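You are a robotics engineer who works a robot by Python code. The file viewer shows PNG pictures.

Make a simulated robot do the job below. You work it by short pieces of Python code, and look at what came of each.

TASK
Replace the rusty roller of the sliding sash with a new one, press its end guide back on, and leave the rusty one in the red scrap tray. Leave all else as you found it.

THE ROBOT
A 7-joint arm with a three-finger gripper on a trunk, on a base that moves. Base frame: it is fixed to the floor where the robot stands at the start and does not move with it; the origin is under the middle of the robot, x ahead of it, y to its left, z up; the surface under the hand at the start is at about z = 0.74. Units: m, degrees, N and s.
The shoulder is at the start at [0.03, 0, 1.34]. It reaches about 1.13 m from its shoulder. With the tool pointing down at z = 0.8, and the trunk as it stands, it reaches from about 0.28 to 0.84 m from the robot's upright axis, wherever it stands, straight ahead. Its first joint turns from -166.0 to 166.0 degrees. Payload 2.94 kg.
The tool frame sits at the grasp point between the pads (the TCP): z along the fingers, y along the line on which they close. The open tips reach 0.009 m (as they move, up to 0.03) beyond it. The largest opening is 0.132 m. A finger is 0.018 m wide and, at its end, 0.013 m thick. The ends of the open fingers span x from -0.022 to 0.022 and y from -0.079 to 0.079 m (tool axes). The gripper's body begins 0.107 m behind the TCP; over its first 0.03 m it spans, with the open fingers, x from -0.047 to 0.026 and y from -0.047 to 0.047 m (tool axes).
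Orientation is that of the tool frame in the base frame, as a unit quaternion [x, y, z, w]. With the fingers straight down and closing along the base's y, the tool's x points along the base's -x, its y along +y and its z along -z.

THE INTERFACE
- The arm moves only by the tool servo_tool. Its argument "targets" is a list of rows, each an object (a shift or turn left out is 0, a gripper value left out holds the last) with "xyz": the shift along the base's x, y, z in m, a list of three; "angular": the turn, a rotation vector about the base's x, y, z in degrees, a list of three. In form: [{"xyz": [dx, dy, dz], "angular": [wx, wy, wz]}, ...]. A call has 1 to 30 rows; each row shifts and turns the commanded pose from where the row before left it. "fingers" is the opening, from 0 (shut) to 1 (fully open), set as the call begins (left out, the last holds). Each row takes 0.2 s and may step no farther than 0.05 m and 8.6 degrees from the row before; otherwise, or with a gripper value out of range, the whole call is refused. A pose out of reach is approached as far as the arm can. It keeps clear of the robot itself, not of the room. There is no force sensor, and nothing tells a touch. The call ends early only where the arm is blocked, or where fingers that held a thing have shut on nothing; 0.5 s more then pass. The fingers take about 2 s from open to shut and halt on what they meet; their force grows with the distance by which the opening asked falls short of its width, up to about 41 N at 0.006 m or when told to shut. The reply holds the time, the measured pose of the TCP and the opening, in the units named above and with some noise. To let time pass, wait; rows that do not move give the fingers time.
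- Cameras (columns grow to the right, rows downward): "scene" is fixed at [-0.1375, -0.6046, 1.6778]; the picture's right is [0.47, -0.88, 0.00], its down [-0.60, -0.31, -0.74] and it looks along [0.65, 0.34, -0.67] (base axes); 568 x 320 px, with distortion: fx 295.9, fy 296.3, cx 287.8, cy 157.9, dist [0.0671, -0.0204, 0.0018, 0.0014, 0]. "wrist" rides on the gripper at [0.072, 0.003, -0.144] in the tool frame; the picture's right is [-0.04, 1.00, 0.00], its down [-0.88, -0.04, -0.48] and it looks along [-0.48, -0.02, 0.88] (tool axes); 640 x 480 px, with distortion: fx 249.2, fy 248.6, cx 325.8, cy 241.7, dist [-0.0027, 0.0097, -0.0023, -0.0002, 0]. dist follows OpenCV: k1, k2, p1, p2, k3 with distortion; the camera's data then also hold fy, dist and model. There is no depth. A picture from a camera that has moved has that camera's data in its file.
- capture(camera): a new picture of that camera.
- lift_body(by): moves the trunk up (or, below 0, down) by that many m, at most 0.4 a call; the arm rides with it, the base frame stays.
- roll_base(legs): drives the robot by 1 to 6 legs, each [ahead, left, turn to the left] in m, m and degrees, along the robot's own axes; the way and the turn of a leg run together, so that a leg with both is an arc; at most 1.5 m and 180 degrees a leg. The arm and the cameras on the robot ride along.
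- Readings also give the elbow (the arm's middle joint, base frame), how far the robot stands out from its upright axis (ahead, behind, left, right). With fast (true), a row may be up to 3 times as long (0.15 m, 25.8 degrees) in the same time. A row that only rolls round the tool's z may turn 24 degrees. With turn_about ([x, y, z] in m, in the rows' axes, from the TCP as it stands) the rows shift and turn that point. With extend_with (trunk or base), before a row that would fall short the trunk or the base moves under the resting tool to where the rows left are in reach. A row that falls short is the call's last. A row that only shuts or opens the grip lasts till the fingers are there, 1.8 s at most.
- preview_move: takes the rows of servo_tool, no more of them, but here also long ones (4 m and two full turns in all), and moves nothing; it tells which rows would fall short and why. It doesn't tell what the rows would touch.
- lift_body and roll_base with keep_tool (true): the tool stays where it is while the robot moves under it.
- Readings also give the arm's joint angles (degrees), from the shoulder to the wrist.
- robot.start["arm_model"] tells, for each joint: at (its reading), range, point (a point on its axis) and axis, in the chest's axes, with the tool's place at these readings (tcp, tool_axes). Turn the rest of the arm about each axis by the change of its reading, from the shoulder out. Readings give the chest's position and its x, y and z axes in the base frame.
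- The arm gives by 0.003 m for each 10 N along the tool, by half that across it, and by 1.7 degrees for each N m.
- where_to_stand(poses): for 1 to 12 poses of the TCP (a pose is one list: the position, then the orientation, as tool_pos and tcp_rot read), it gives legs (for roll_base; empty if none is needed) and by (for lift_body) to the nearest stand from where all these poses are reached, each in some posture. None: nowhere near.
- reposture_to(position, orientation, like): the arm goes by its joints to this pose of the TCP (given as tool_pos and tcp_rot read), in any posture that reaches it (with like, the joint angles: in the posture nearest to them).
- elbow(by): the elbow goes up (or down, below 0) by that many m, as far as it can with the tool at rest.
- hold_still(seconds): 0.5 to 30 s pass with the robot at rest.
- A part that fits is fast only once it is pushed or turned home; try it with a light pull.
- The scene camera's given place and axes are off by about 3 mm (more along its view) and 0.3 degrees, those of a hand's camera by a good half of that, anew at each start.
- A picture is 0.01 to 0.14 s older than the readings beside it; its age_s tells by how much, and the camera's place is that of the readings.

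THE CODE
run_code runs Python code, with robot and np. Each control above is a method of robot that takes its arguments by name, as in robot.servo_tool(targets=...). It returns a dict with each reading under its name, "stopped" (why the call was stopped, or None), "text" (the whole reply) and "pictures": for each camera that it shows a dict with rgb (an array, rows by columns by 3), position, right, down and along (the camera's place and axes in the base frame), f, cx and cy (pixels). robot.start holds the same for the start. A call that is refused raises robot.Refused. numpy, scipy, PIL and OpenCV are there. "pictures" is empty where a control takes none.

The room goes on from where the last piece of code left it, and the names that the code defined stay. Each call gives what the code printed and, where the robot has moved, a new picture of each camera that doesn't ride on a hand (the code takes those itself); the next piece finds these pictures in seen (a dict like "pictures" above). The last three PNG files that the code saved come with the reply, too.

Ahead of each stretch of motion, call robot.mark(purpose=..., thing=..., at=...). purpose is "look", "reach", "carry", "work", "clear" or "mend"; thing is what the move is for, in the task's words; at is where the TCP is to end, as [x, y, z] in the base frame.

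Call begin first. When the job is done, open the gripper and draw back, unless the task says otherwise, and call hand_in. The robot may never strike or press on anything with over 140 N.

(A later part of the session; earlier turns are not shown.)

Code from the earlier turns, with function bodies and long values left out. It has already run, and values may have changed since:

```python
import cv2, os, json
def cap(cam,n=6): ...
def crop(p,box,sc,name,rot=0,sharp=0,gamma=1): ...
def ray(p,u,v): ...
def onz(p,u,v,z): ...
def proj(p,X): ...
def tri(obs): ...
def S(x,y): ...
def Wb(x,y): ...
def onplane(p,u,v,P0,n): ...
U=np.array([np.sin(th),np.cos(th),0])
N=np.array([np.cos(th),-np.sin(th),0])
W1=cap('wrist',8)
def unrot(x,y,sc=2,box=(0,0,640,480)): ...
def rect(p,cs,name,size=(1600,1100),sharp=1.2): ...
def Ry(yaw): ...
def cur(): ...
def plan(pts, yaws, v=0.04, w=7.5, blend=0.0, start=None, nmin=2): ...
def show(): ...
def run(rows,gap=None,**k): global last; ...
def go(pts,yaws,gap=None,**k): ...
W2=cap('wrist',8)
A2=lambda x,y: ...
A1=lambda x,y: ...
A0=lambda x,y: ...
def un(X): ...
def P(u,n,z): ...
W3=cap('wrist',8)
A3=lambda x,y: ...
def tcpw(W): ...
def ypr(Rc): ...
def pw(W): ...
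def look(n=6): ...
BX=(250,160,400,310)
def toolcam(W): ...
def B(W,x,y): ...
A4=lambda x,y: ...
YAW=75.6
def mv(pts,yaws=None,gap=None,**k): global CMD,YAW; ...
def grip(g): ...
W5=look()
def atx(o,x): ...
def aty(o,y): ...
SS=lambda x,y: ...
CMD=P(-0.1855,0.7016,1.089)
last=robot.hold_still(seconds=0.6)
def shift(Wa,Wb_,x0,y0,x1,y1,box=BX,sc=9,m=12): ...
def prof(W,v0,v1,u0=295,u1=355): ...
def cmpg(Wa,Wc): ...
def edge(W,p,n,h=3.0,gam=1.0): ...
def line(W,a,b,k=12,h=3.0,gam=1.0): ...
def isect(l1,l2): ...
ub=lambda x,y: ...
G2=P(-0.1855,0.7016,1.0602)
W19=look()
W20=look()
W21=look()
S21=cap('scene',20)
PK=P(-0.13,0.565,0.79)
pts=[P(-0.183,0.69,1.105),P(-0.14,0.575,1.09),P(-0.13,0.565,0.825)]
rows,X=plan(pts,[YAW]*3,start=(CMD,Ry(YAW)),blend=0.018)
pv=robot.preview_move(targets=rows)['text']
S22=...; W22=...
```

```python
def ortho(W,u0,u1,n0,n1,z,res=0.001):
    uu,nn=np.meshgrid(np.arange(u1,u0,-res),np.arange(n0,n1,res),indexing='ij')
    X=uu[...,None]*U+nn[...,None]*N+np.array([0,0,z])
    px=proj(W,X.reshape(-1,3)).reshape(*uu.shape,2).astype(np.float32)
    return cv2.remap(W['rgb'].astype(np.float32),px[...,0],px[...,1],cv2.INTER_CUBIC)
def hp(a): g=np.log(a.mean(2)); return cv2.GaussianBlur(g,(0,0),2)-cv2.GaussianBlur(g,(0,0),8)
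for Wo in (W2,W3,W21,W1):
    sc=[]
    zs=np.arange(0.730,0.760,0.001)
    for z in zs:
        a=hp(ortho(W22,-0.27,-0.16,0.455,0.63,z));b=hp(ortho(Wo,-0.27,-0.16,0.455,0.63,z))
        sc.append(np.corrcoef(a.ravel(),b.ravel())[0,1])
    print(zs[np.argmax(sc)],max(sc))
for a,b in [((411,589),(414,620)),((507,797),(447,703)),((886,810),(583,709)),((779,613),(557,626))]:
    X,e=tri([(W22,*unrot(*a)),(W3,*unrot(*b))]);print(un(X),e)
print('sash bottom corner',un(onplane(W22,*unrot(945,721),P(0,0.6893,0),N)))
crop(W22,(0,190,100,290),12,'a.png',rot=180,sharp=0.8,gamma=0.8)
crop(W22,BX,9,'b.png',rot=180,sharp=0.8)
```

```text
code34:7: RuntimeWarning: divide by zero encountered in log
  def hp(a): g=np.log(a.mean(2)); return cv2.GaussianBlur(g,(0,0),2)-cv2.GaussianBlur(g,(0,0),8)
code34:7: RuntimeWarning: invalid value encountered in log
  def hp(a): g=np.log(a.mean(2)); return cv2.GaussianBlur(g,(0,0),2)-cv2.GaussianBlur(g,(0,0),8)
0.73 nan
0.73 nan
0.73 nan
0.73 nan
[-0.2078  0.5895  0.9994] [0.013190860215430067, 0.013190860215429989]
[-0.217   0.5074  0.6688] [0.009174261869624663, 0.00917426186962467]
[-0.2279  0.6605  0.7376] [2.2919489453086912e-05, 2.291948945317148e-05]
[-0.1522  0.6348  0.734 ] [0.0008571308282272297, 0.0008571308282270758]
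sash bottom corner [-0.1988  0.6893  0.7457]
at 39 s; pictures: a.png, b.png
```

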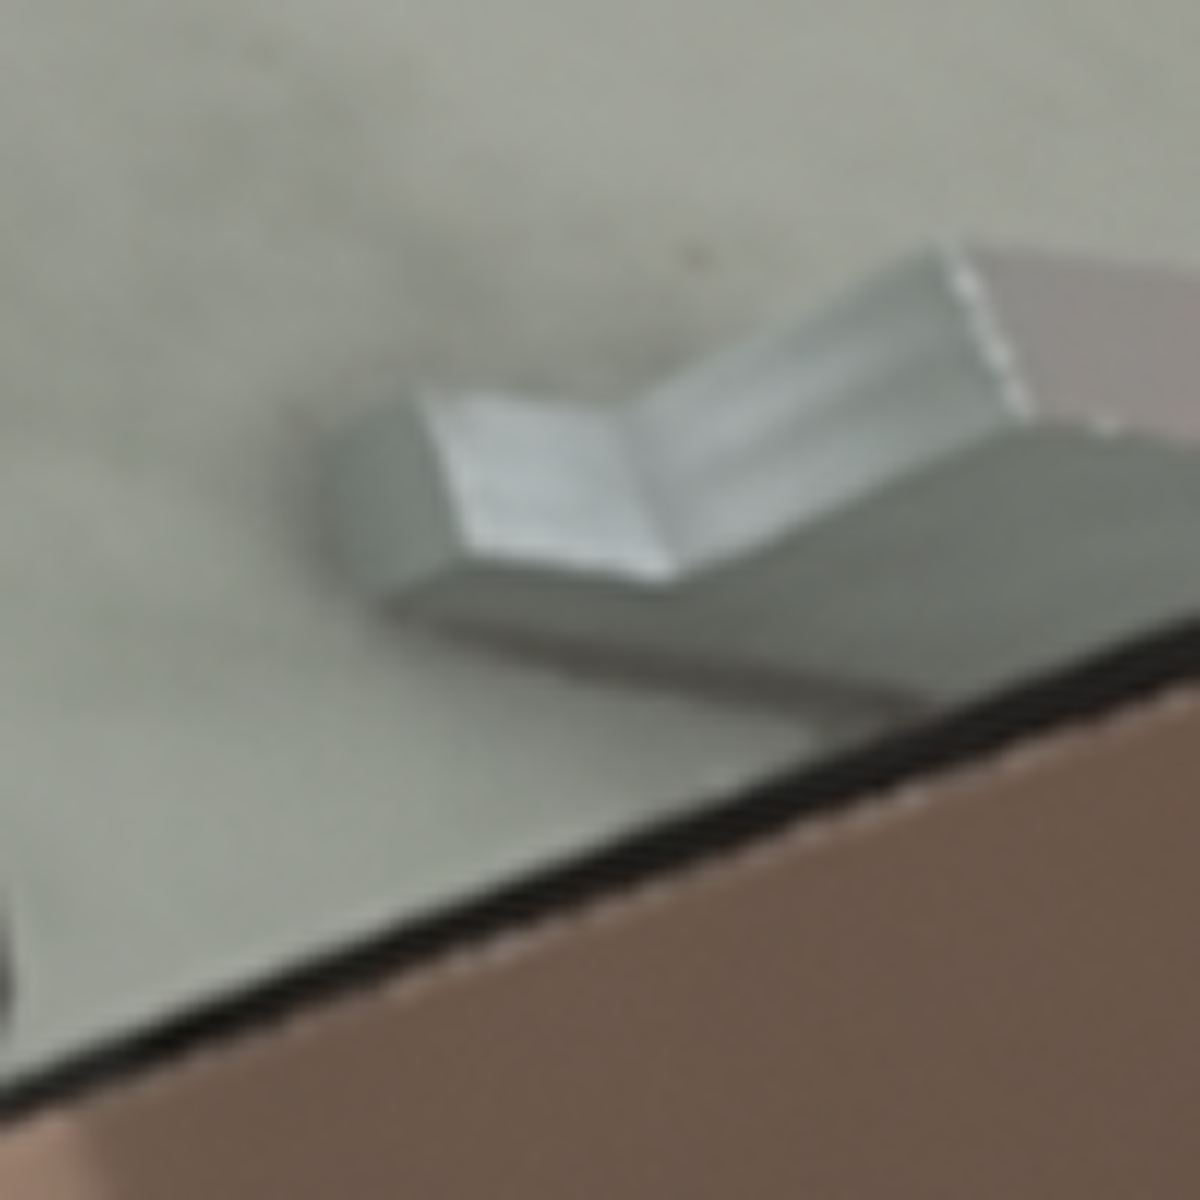

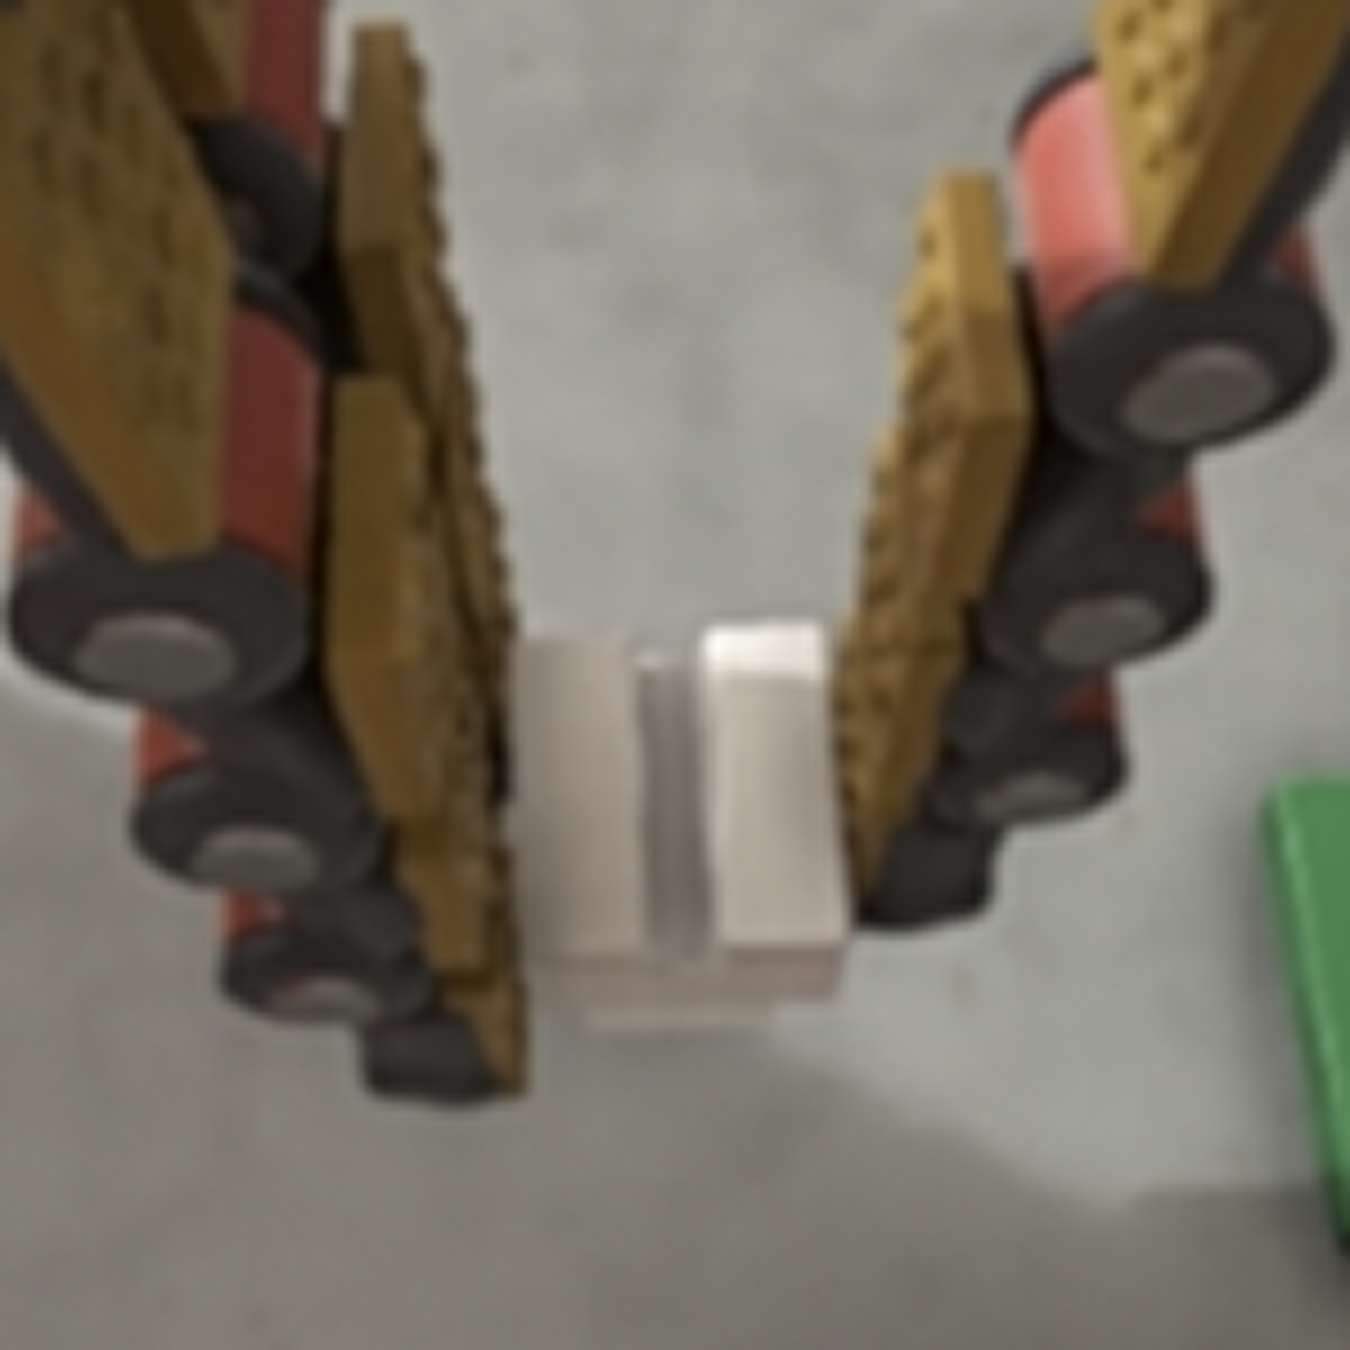

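```python
mv([P(-0.13,0.565,0.785)],v=0.01)
W23=look(); print(last['chest axes']); crop(W23,BX,9,'a.png',rot=180,sharp=0.8)
S23=cap('scene',12); u,v=proj(S22,CMD)[0].astype(int); crop(S23,(u-25,v-20,u+25,v+30),20,'b.png',sharp=0.6)
```

```text
t 40.2 pos [ 0.5142 -0.267   0.7859] UN -0.1298 0.5647 ypr [75.4587  0.041   0.3215] gap 0.0261 stop None j [19.0, 38.8, 52.4, 87.6, -1.4, 1.3, -93.2]
cmd [-0.13   0.565  0.785] 75.4
cam-tcp [ 0.5156 -0.2671  0.7859] [-0.1295  0.566   0.7859] [75.5829  0.0851  0.1827]
[[1.0, -0.0007, -0.0046], [0.0007, 1.0, 0.0005], [0.0046, -0.0005, 1.0]]
at 40 s; pictures: scene, a.png, b.png
```

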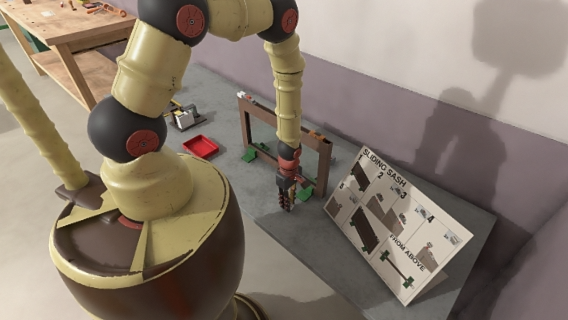

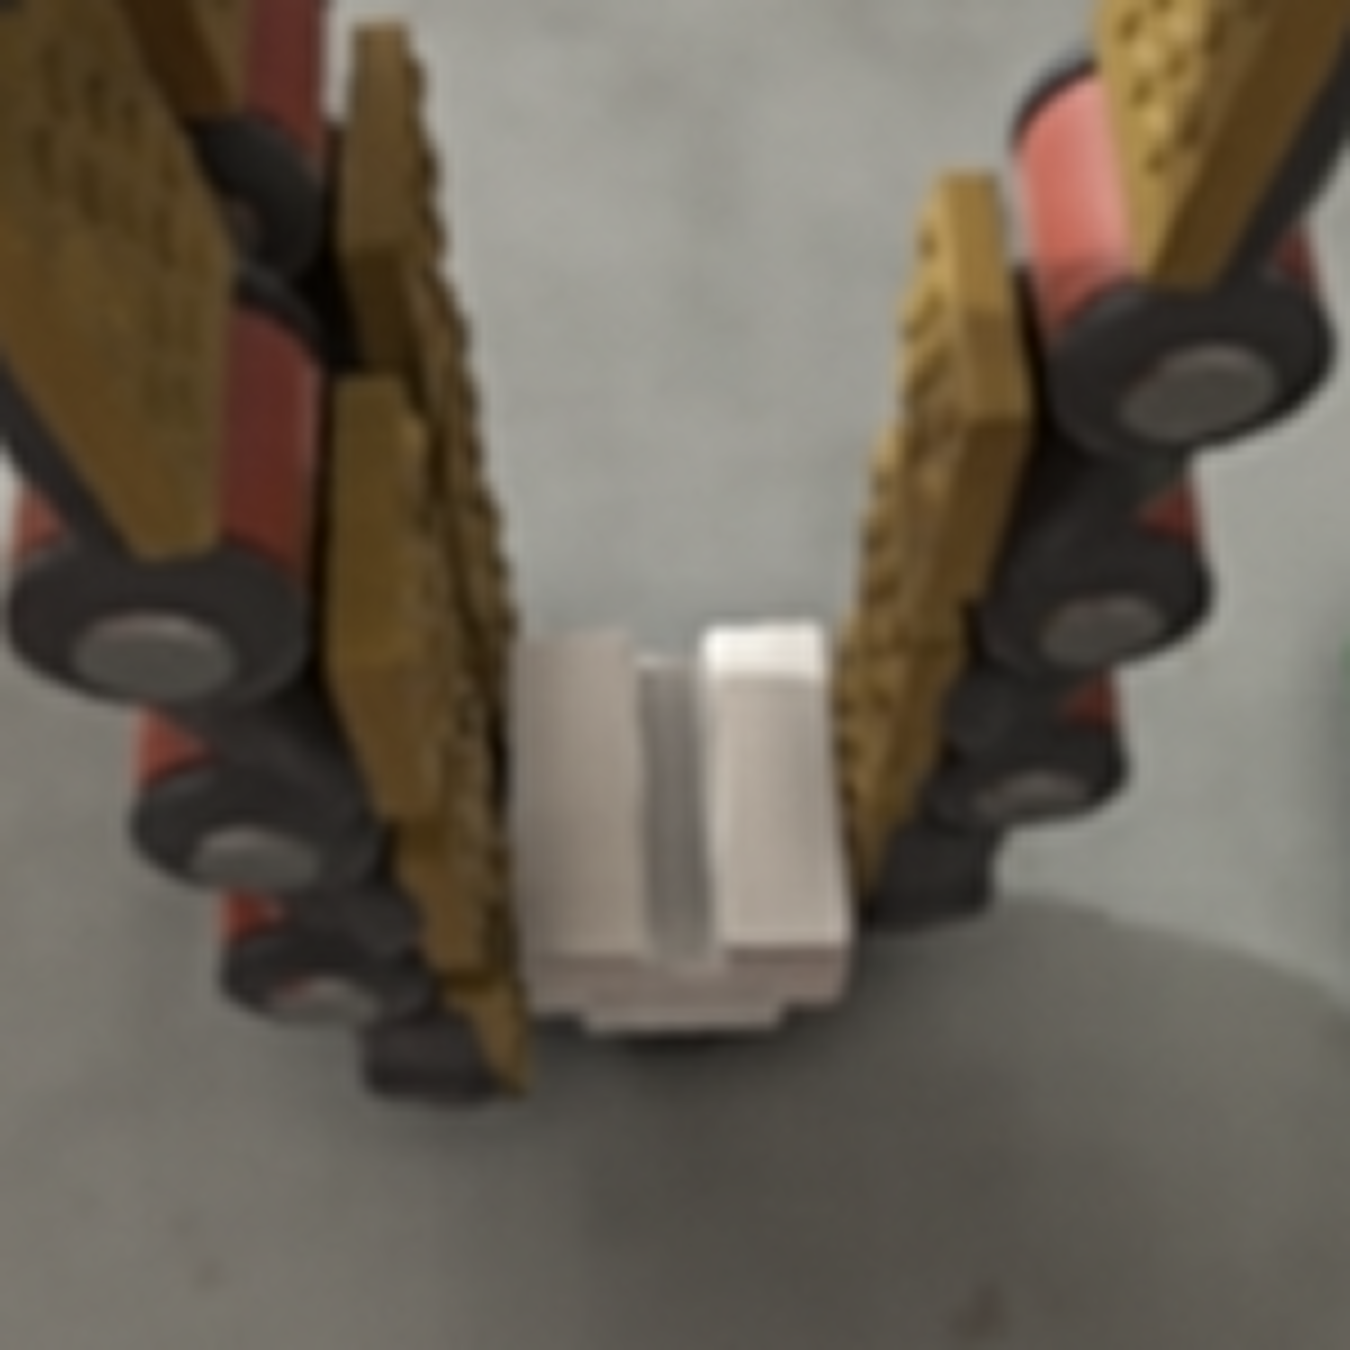

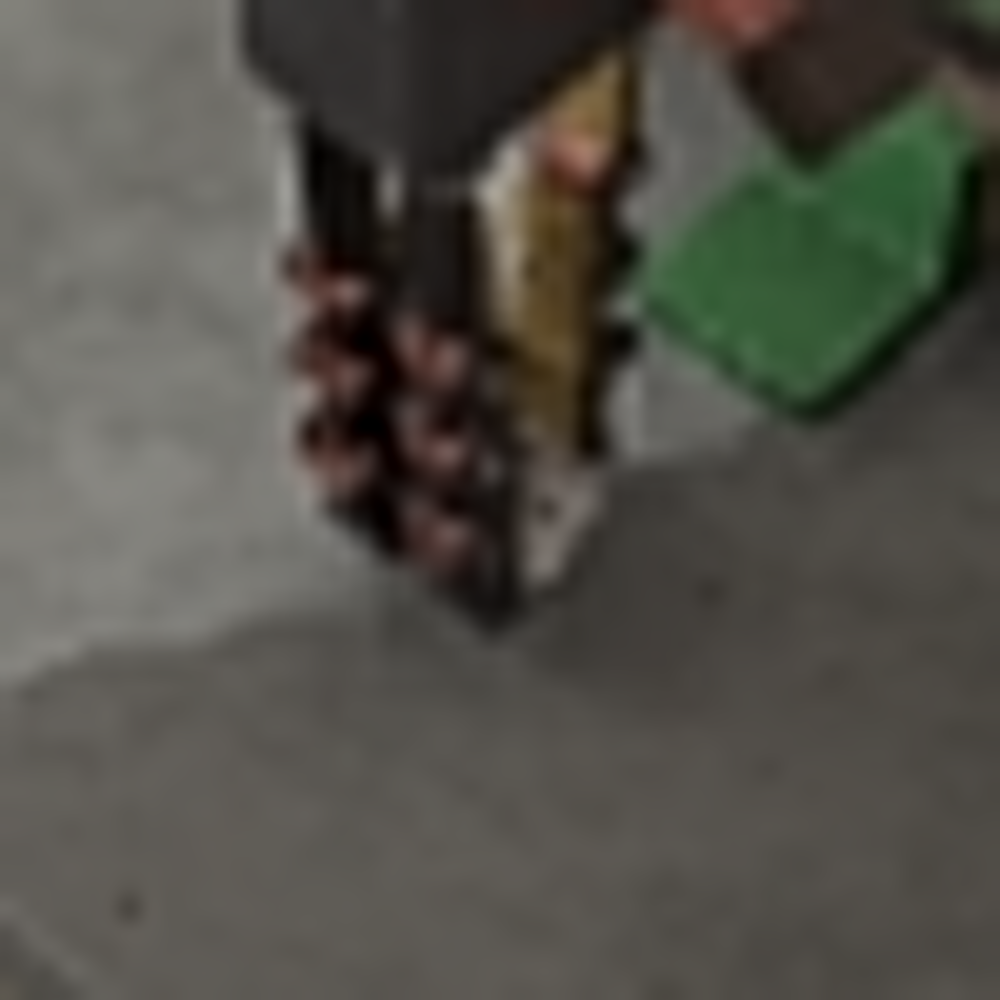

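```python
mv([P(-0.13,0.565,0.782)],v=0.004)
W24=look(); print(last['chest axes']); crop(W24,BX,9,'a.png',rot=180,sharp=0.8)
cmpg(W23,W24)
FB=(0,0,640,480)
print('board',shift(W23,W24,910,790,1000,880,FB,2,m=6),'foot',shift(W23,W24,780,560,880,620,FB,2,m=6))
crop(W24,FB,2,'b.png',rot=180,sharp=0.8)
```

```text
t 40.9 pos [ 0.5154 -0.2668  0.7849] UN -0.1293 0.5658 ypr [75.4587  0.041   0.3215] gap 0.0261 stop None j [19.0, 39.0, 52.3, 87.2, -1.6, 1.4, -93.0]
cmd [-0.13   0.565  0.782] 75.4
cam-tcp [ 0.5155 -0.2676  0.7844] [-0.13    0.5661  0.7844] [75.4502  0.1622  0.1743]
[[1.0, -0.0007, -0.004], [0.0007, 1.0, 0.0002], [0.004, -0.0002, 1.0]]
guide far edge (0.0, 0.0, 0.999) bottom edge (0.0, 0.0, 0.998) roller far (0.625, 1.0, 0.99) cap (0.0, 0.0, 1.0)
board (-0.75, -0.75, 0.997) foot (0.125, 0.375, 0.996)
at 41 s; pictures: scene, a.png, b.png
```

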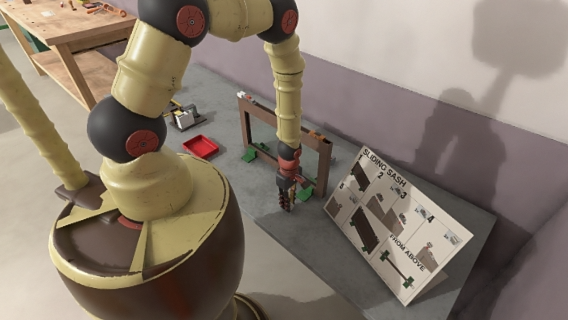

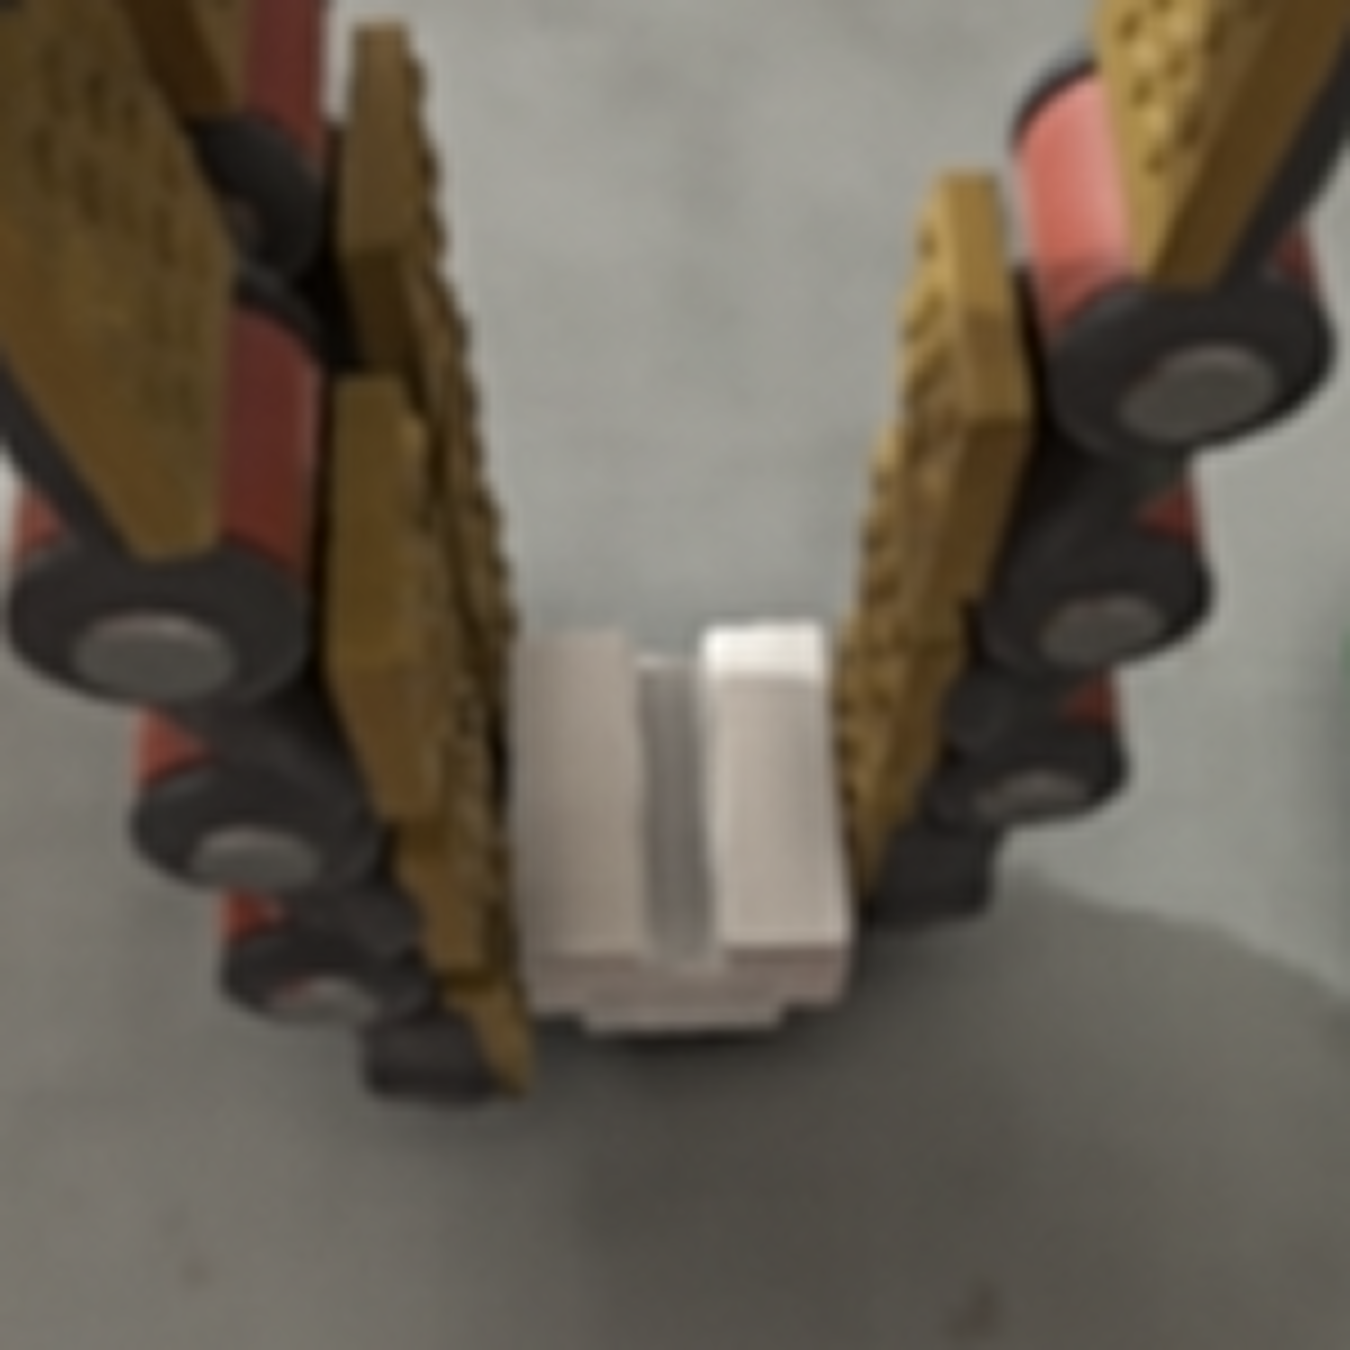

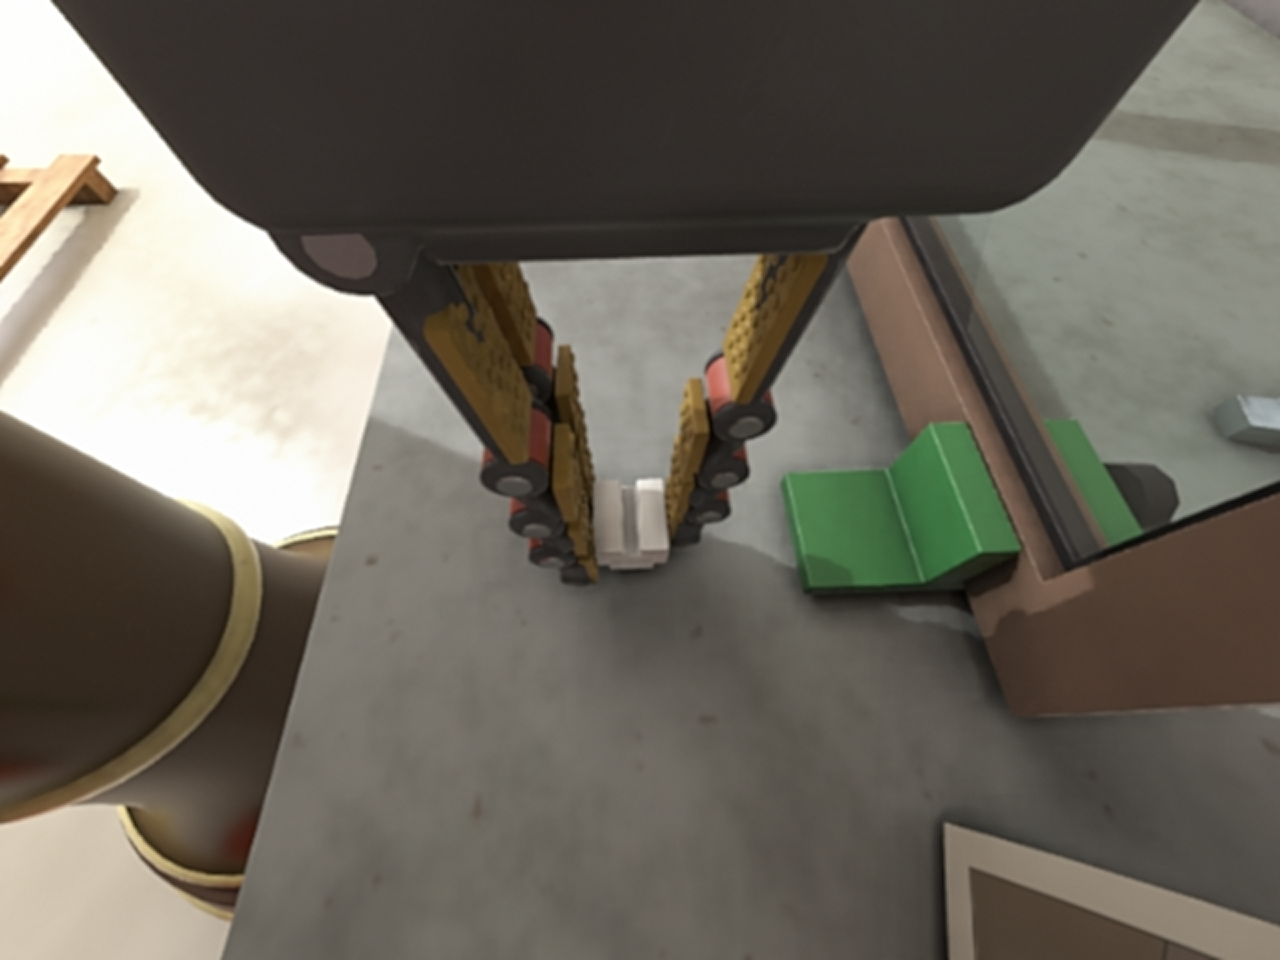

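```python
PK=P(-0.13,0.565,0.7838)
robot.mark(purpose='clear',thing='end guide',at=list(map(float,PK)))
mv([PK],gap=0.040,v=0.004)
W25=look(); crop(W25,BX,9,'a.png',rot=180,sharp=0.8); cmpg(W24,W25)
# rusty roller from earlier views
for z in (1.034,1.036,1.038):
    print(z,[un(onz(*o,z))[:2] for o in (A2(312,145),A3(705,210),A4(717,100),A0(405,222))],[un(onz(*o,z))[:2] for o in (A2(178,240),A3(530,213),A4(543,104))])
for z in (1.036,):
    print('wheel',[un(onz(*o,z))[:2] for o in (A4(590,475),A4(697,470),A2(530,522),A2(335,335))])
print(un(onplane(*A2(395,510),P(0,0.6938,0),N)),un(onplane(*A2(178,240),P(0,0.6938,0),N)),un(onplane(*A2(312,145),P(0,0.7108,0),N)),un(onplane(*A2(832,1003),P(0,0.6893,0),N)),un(onplane(*A2(598,778),P(0,0.6893,0),N)))
```

```text
t 42.3 pos [ 0.5144 -0.2659  0.7849] UN -0.1286 0.5646 ypr [75.4587  0.041   0.3215] gap 0.04 stop None j [18.9, 38.8, 52.5, 87.3, -2.1, 1.4, -92.4]
cmd [-0.13    0.565   0.7838] 75.4
cam-tcp [ 0.5142 -0.2671  0.7849] [-0.1299  0.5647  0.7849] [75.5824  0.0666  0.2595]
guide far edge (0.125, -1.125, 0.854) bottom edge (0.0, -0.5, 0.984) roller far (0.0, -0.375, 0.991) cap (4.0, 4.0, 0.163)
1.034 [array([-0.1094,  0.712 ]), array([-0.1101,  0.7118]), array([-0.1117,  0.7118]), array([-0.1125,  0.714 ])] [array([-0.1095,  0.6968]), array([-0.1097,  0.6945]), array([-0.1115,  0.6948])]
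1.036 [array([-0.1108,  0.7111]), array([-0.1116,  0.7117]), array([-0.1134,  0.7117]), array([-0.1139,  0.7118])] [array([-0.1109,  0.696 ]), array([-0.1112,  0.6945]), array([-0.1132,  0.6949])]
1.038 [array([-0.1122,  0.7102]), array([-0.1131,  0.7116]), array([-0.1152,  0.7115]), array([-0.1153,  0.7096])] [array([-0.1123,  0.6953]), array([-0.1128,  0.6946]), array([-0.115,  0.695])]
wheel [array([-0.1555,  0.6984]), array([-0.1554,  0.7078]), array([-0.1535,  0.6989]), array([-0.128 ,  0.6994])]
[-0.1414  0.6938  1.0297] [-0.1151  0.6938  1.0419] [-0.1113  0.7108  1.0367] [-0.1995  0.6893  1.0282] [-0.172   0.6893  1.0287]
at 42 s; pictures: scene, a.png
```

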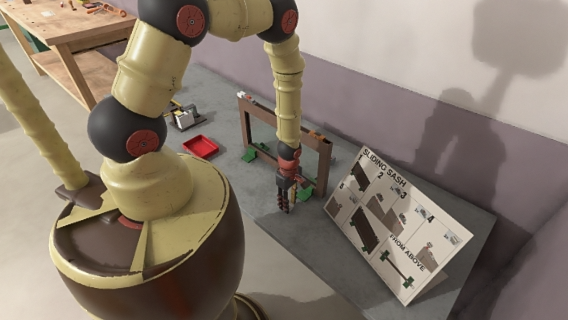

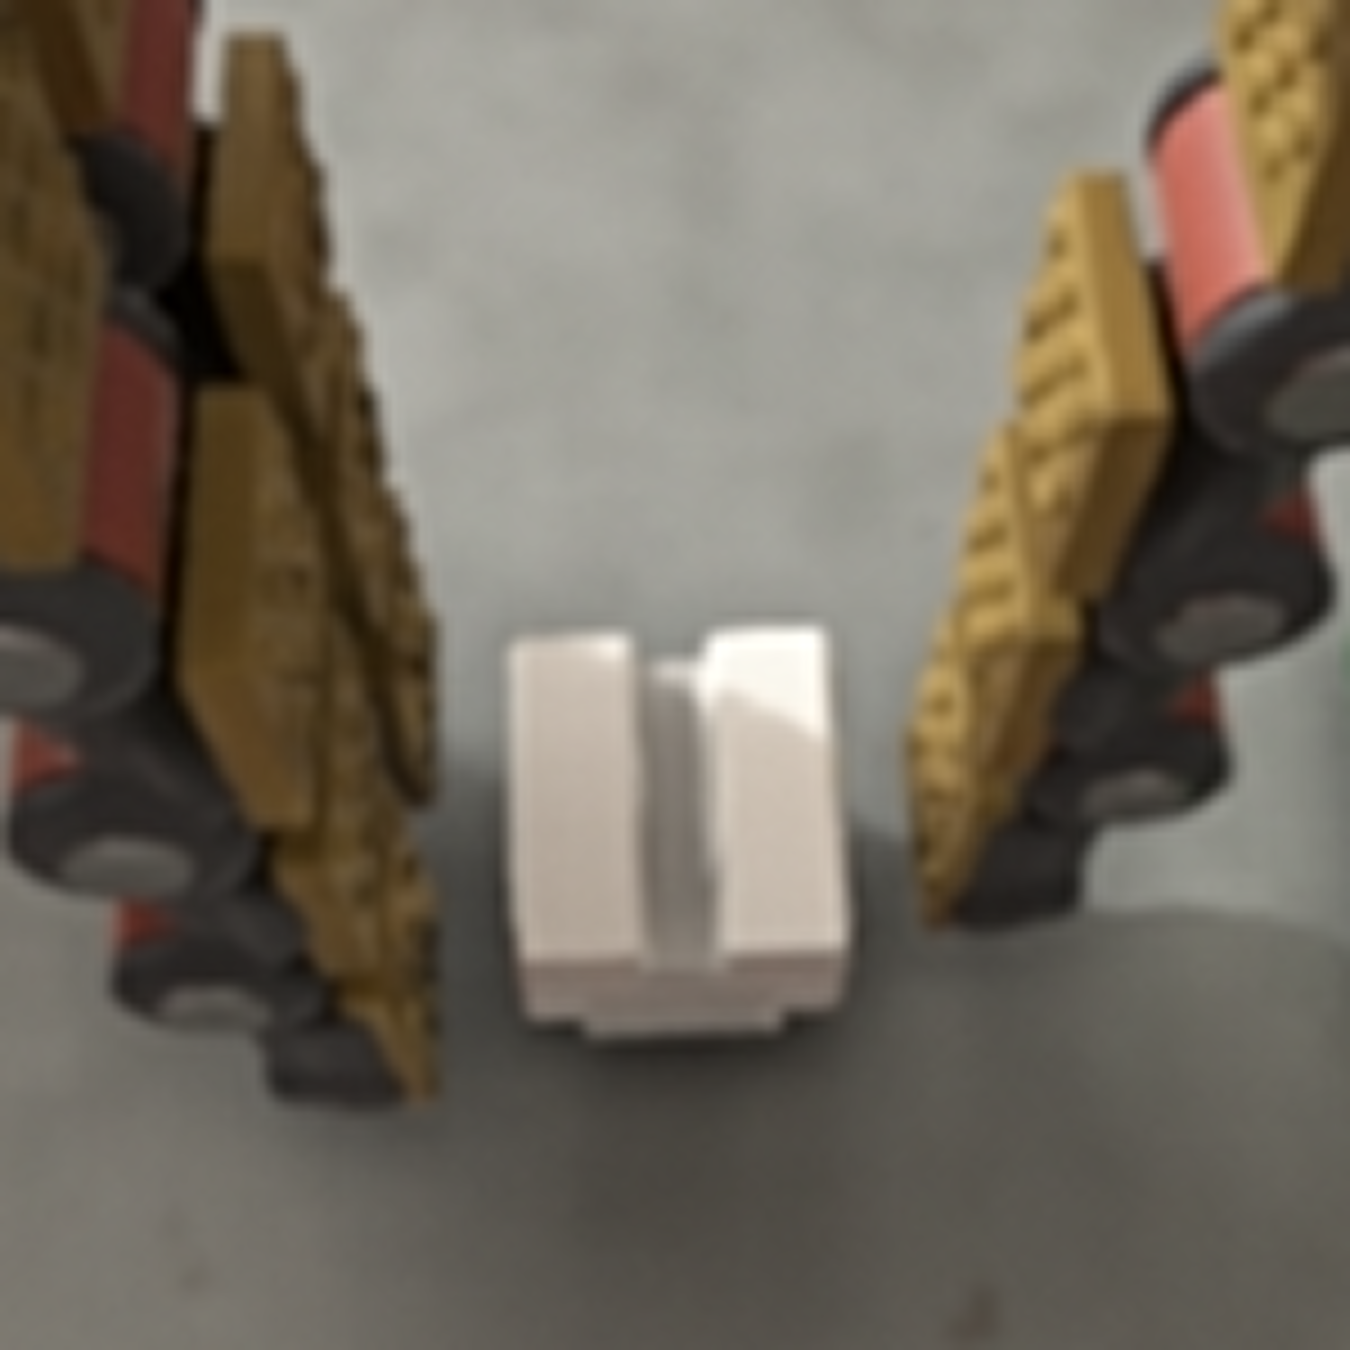

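```python
RG=P(-0.1415,0.7016,1.0600)
robot.mark(purpose='reach',thing='rusty roller',at=list(map(float,RG)))
pts=[P(-0.13,0.565,0.86),P(-0.134,0.60,1.10),P(-0.1415,0.7016,1.115),P(-0.1415,0.7016,1.085)]
rows,X=plan(pts,[YAW]*4,start=(CMD,Ry(YAW)),blend=0.015)
rows2,X2=plan([RG],[YAW],start=(pts[-1],Ry(YAW)),v=0.012)
print(np.array([un(x) for x in X])); pv=robot.preview_move(targets=rows+rows2)['text']; print(pv)
if 'every row' in pv:
    run(rows+rows2); CMD=RG.copy()
    W26=look(); crop(W26,BX,9,'a.png',rot=180,sharp=0.8,gamma=0.8)
```

```text
[[-0.13    0.565   0.7838]
 [-0.13    0.565   0.7963]
 [-0.13    0.565   0.8214]
 [-0.1301  0.5658  0.859 ]
 [-0.1306  0.5703  0.8963]
 [-0.1312  0.5757  0.9336]
 [-0.1318  0.5812  0.9708]
 [-0.1325  0.5866  1.0081]
 [-0.1331  0.592   1.0453]
 [-0.1338  0.5982  1.0818]
 [-0.1355  0.6203  1.1024]
 [-0.1382  0.6569  1.1084]
 [-0.1407  0.6912  1.1105]
 [-0.1414  0.7007  1.0965]
 [-0.1415  0.7016  1.085 ]]
every row is in reach
t 46.4 pos [ 0.6447 -0.3133  1.0603] UN -0.1419 0.7026 ypr [75.4587  0.041   0.3215] gap 0.04 stop None j [19.2, 19.8, 34.3, 91.2, -0.1, 34.7, -94.7]
cam-tcp [ 0.6435 -0.3133  1.0604] [-0.1423  0.7014  1.0604] [75.5671  0.0663  0.2398]
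at 46 s; pictures: scene, a.png
```

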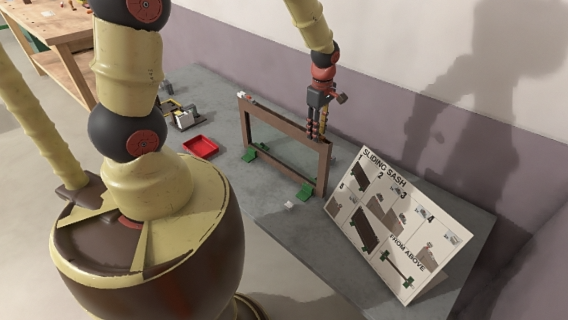

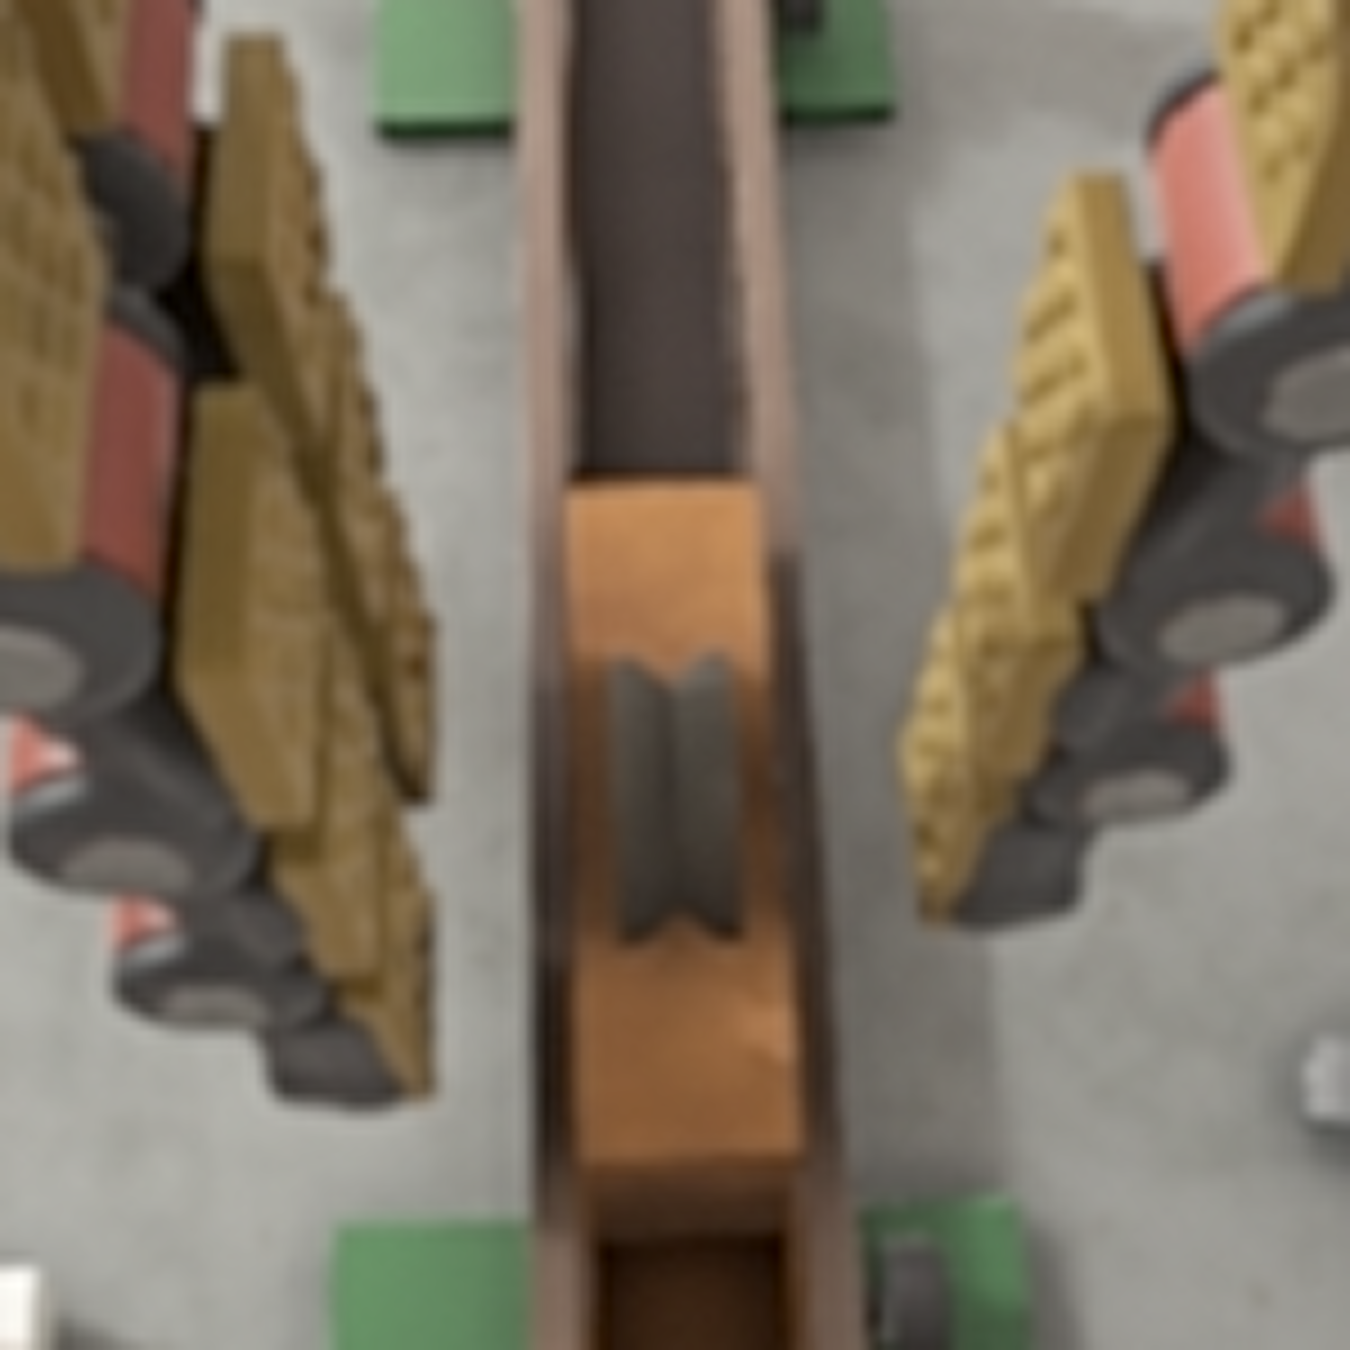

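```python
grip(0)
BY=(250,120,400,280)
W27=look(); crop(W27,BY,9,'a.png',rot=180,sharp=0.8,gamma=0.8); print(last['chest axes'])
def cmpr(Wa,Wc): print('roller far',shift(Wa,Wc,560,160,770,260,BY),'wheel',shift(Wa,Wc,595,360,765,700,BY),'sash end',shift(Wa,Wc,520,1180,900,1330,BY),'cap',shift(Wa,Wc,140,320,350,440,BY,m=4))
cmpr(W26,W27)
```

```text
t 48.0 pos [ 0.6445 -0.3133  1.0599] UN -0.142 0.7024 ypr [75.4582 -0.1197  0.342 ] gap 0.0169 stop None j [19.2, 19.8, 34.4, 91.3, 0.2, 34.6, -95.0]
cam-tcp [ 0.6446 -0.3139  1.0593] [-0.1425  0.7026  1.0593] [75.6001  0.0107  0.1949]
[[1.0, -0.0007, -0.0047], [0.0007, 1.0, 0.0005], [0.0047, -0.0005, 1.0]]
roller far (0.0, 0.375, 0.994) wheel (-0.375, 0.5, 0.918) sash end (0.0, 0.0, 0.995) cap (1.25, 4.0, 0.382)
at 48 s; pictures: scene, a.png
```

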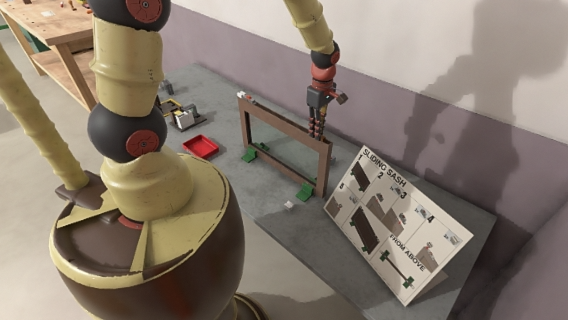

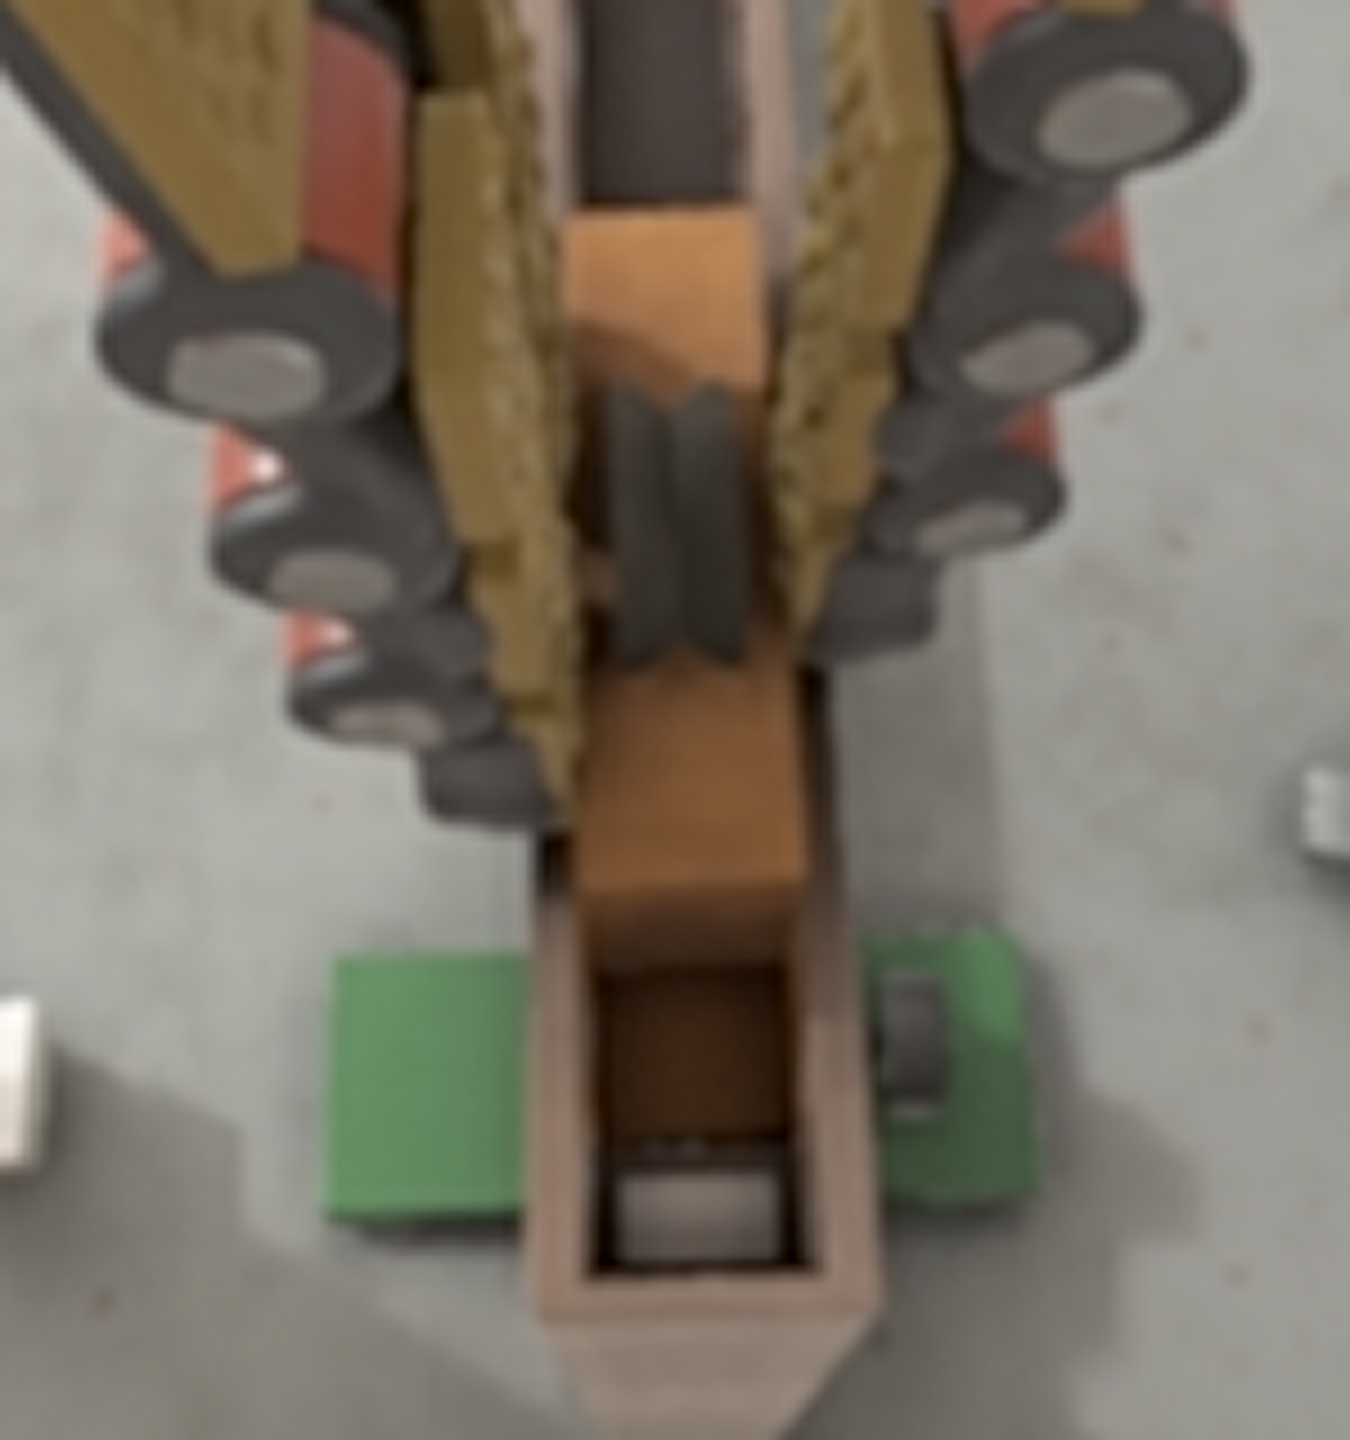

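```python
robot.mark(purpose='work',thing='rusty roller',at=list(map(float,RG+[0,0,0.04])))
mv([RG+[0,0,0.007]],v=0.002)
W28=look(); crop(W28,BY,9,'a.png',rot=180,sharp=0.8,gamma=0.8); print(last['chest axes']); cmpr(W27,W28)
```

```text
t 49.4 pos [ 0.644  -0.3124  1.0675] UN -0.1412 0.7017 ypr [75.4583 -0.1402  0.1812] gap 0.0169 stop None j [19.2, 19.2, 34.1, 91.5, 0.2, 35.2, -95.0]
cmd [-0.1415  0.7016  1.067 ] 75.4
cam-tcp [ 0.6451 -0.3131  1.0669] [-0.1416  0.7029  1.0669] [75.5918 -0.151   0.0765]
[[1.0, -0.0007, -0.0047], [0.0007, 1.0, 0.0005], [0.0047, -0.0005, 1.0]]
roller far (0.0, 0.0, 0.995) wheel (0.125, 0.0, 0.997) sash end (0.125, -1.25, 0.974) cap (-0.25, 0.0, 0.996)
at 49 s; pictures: scene, a.png
```

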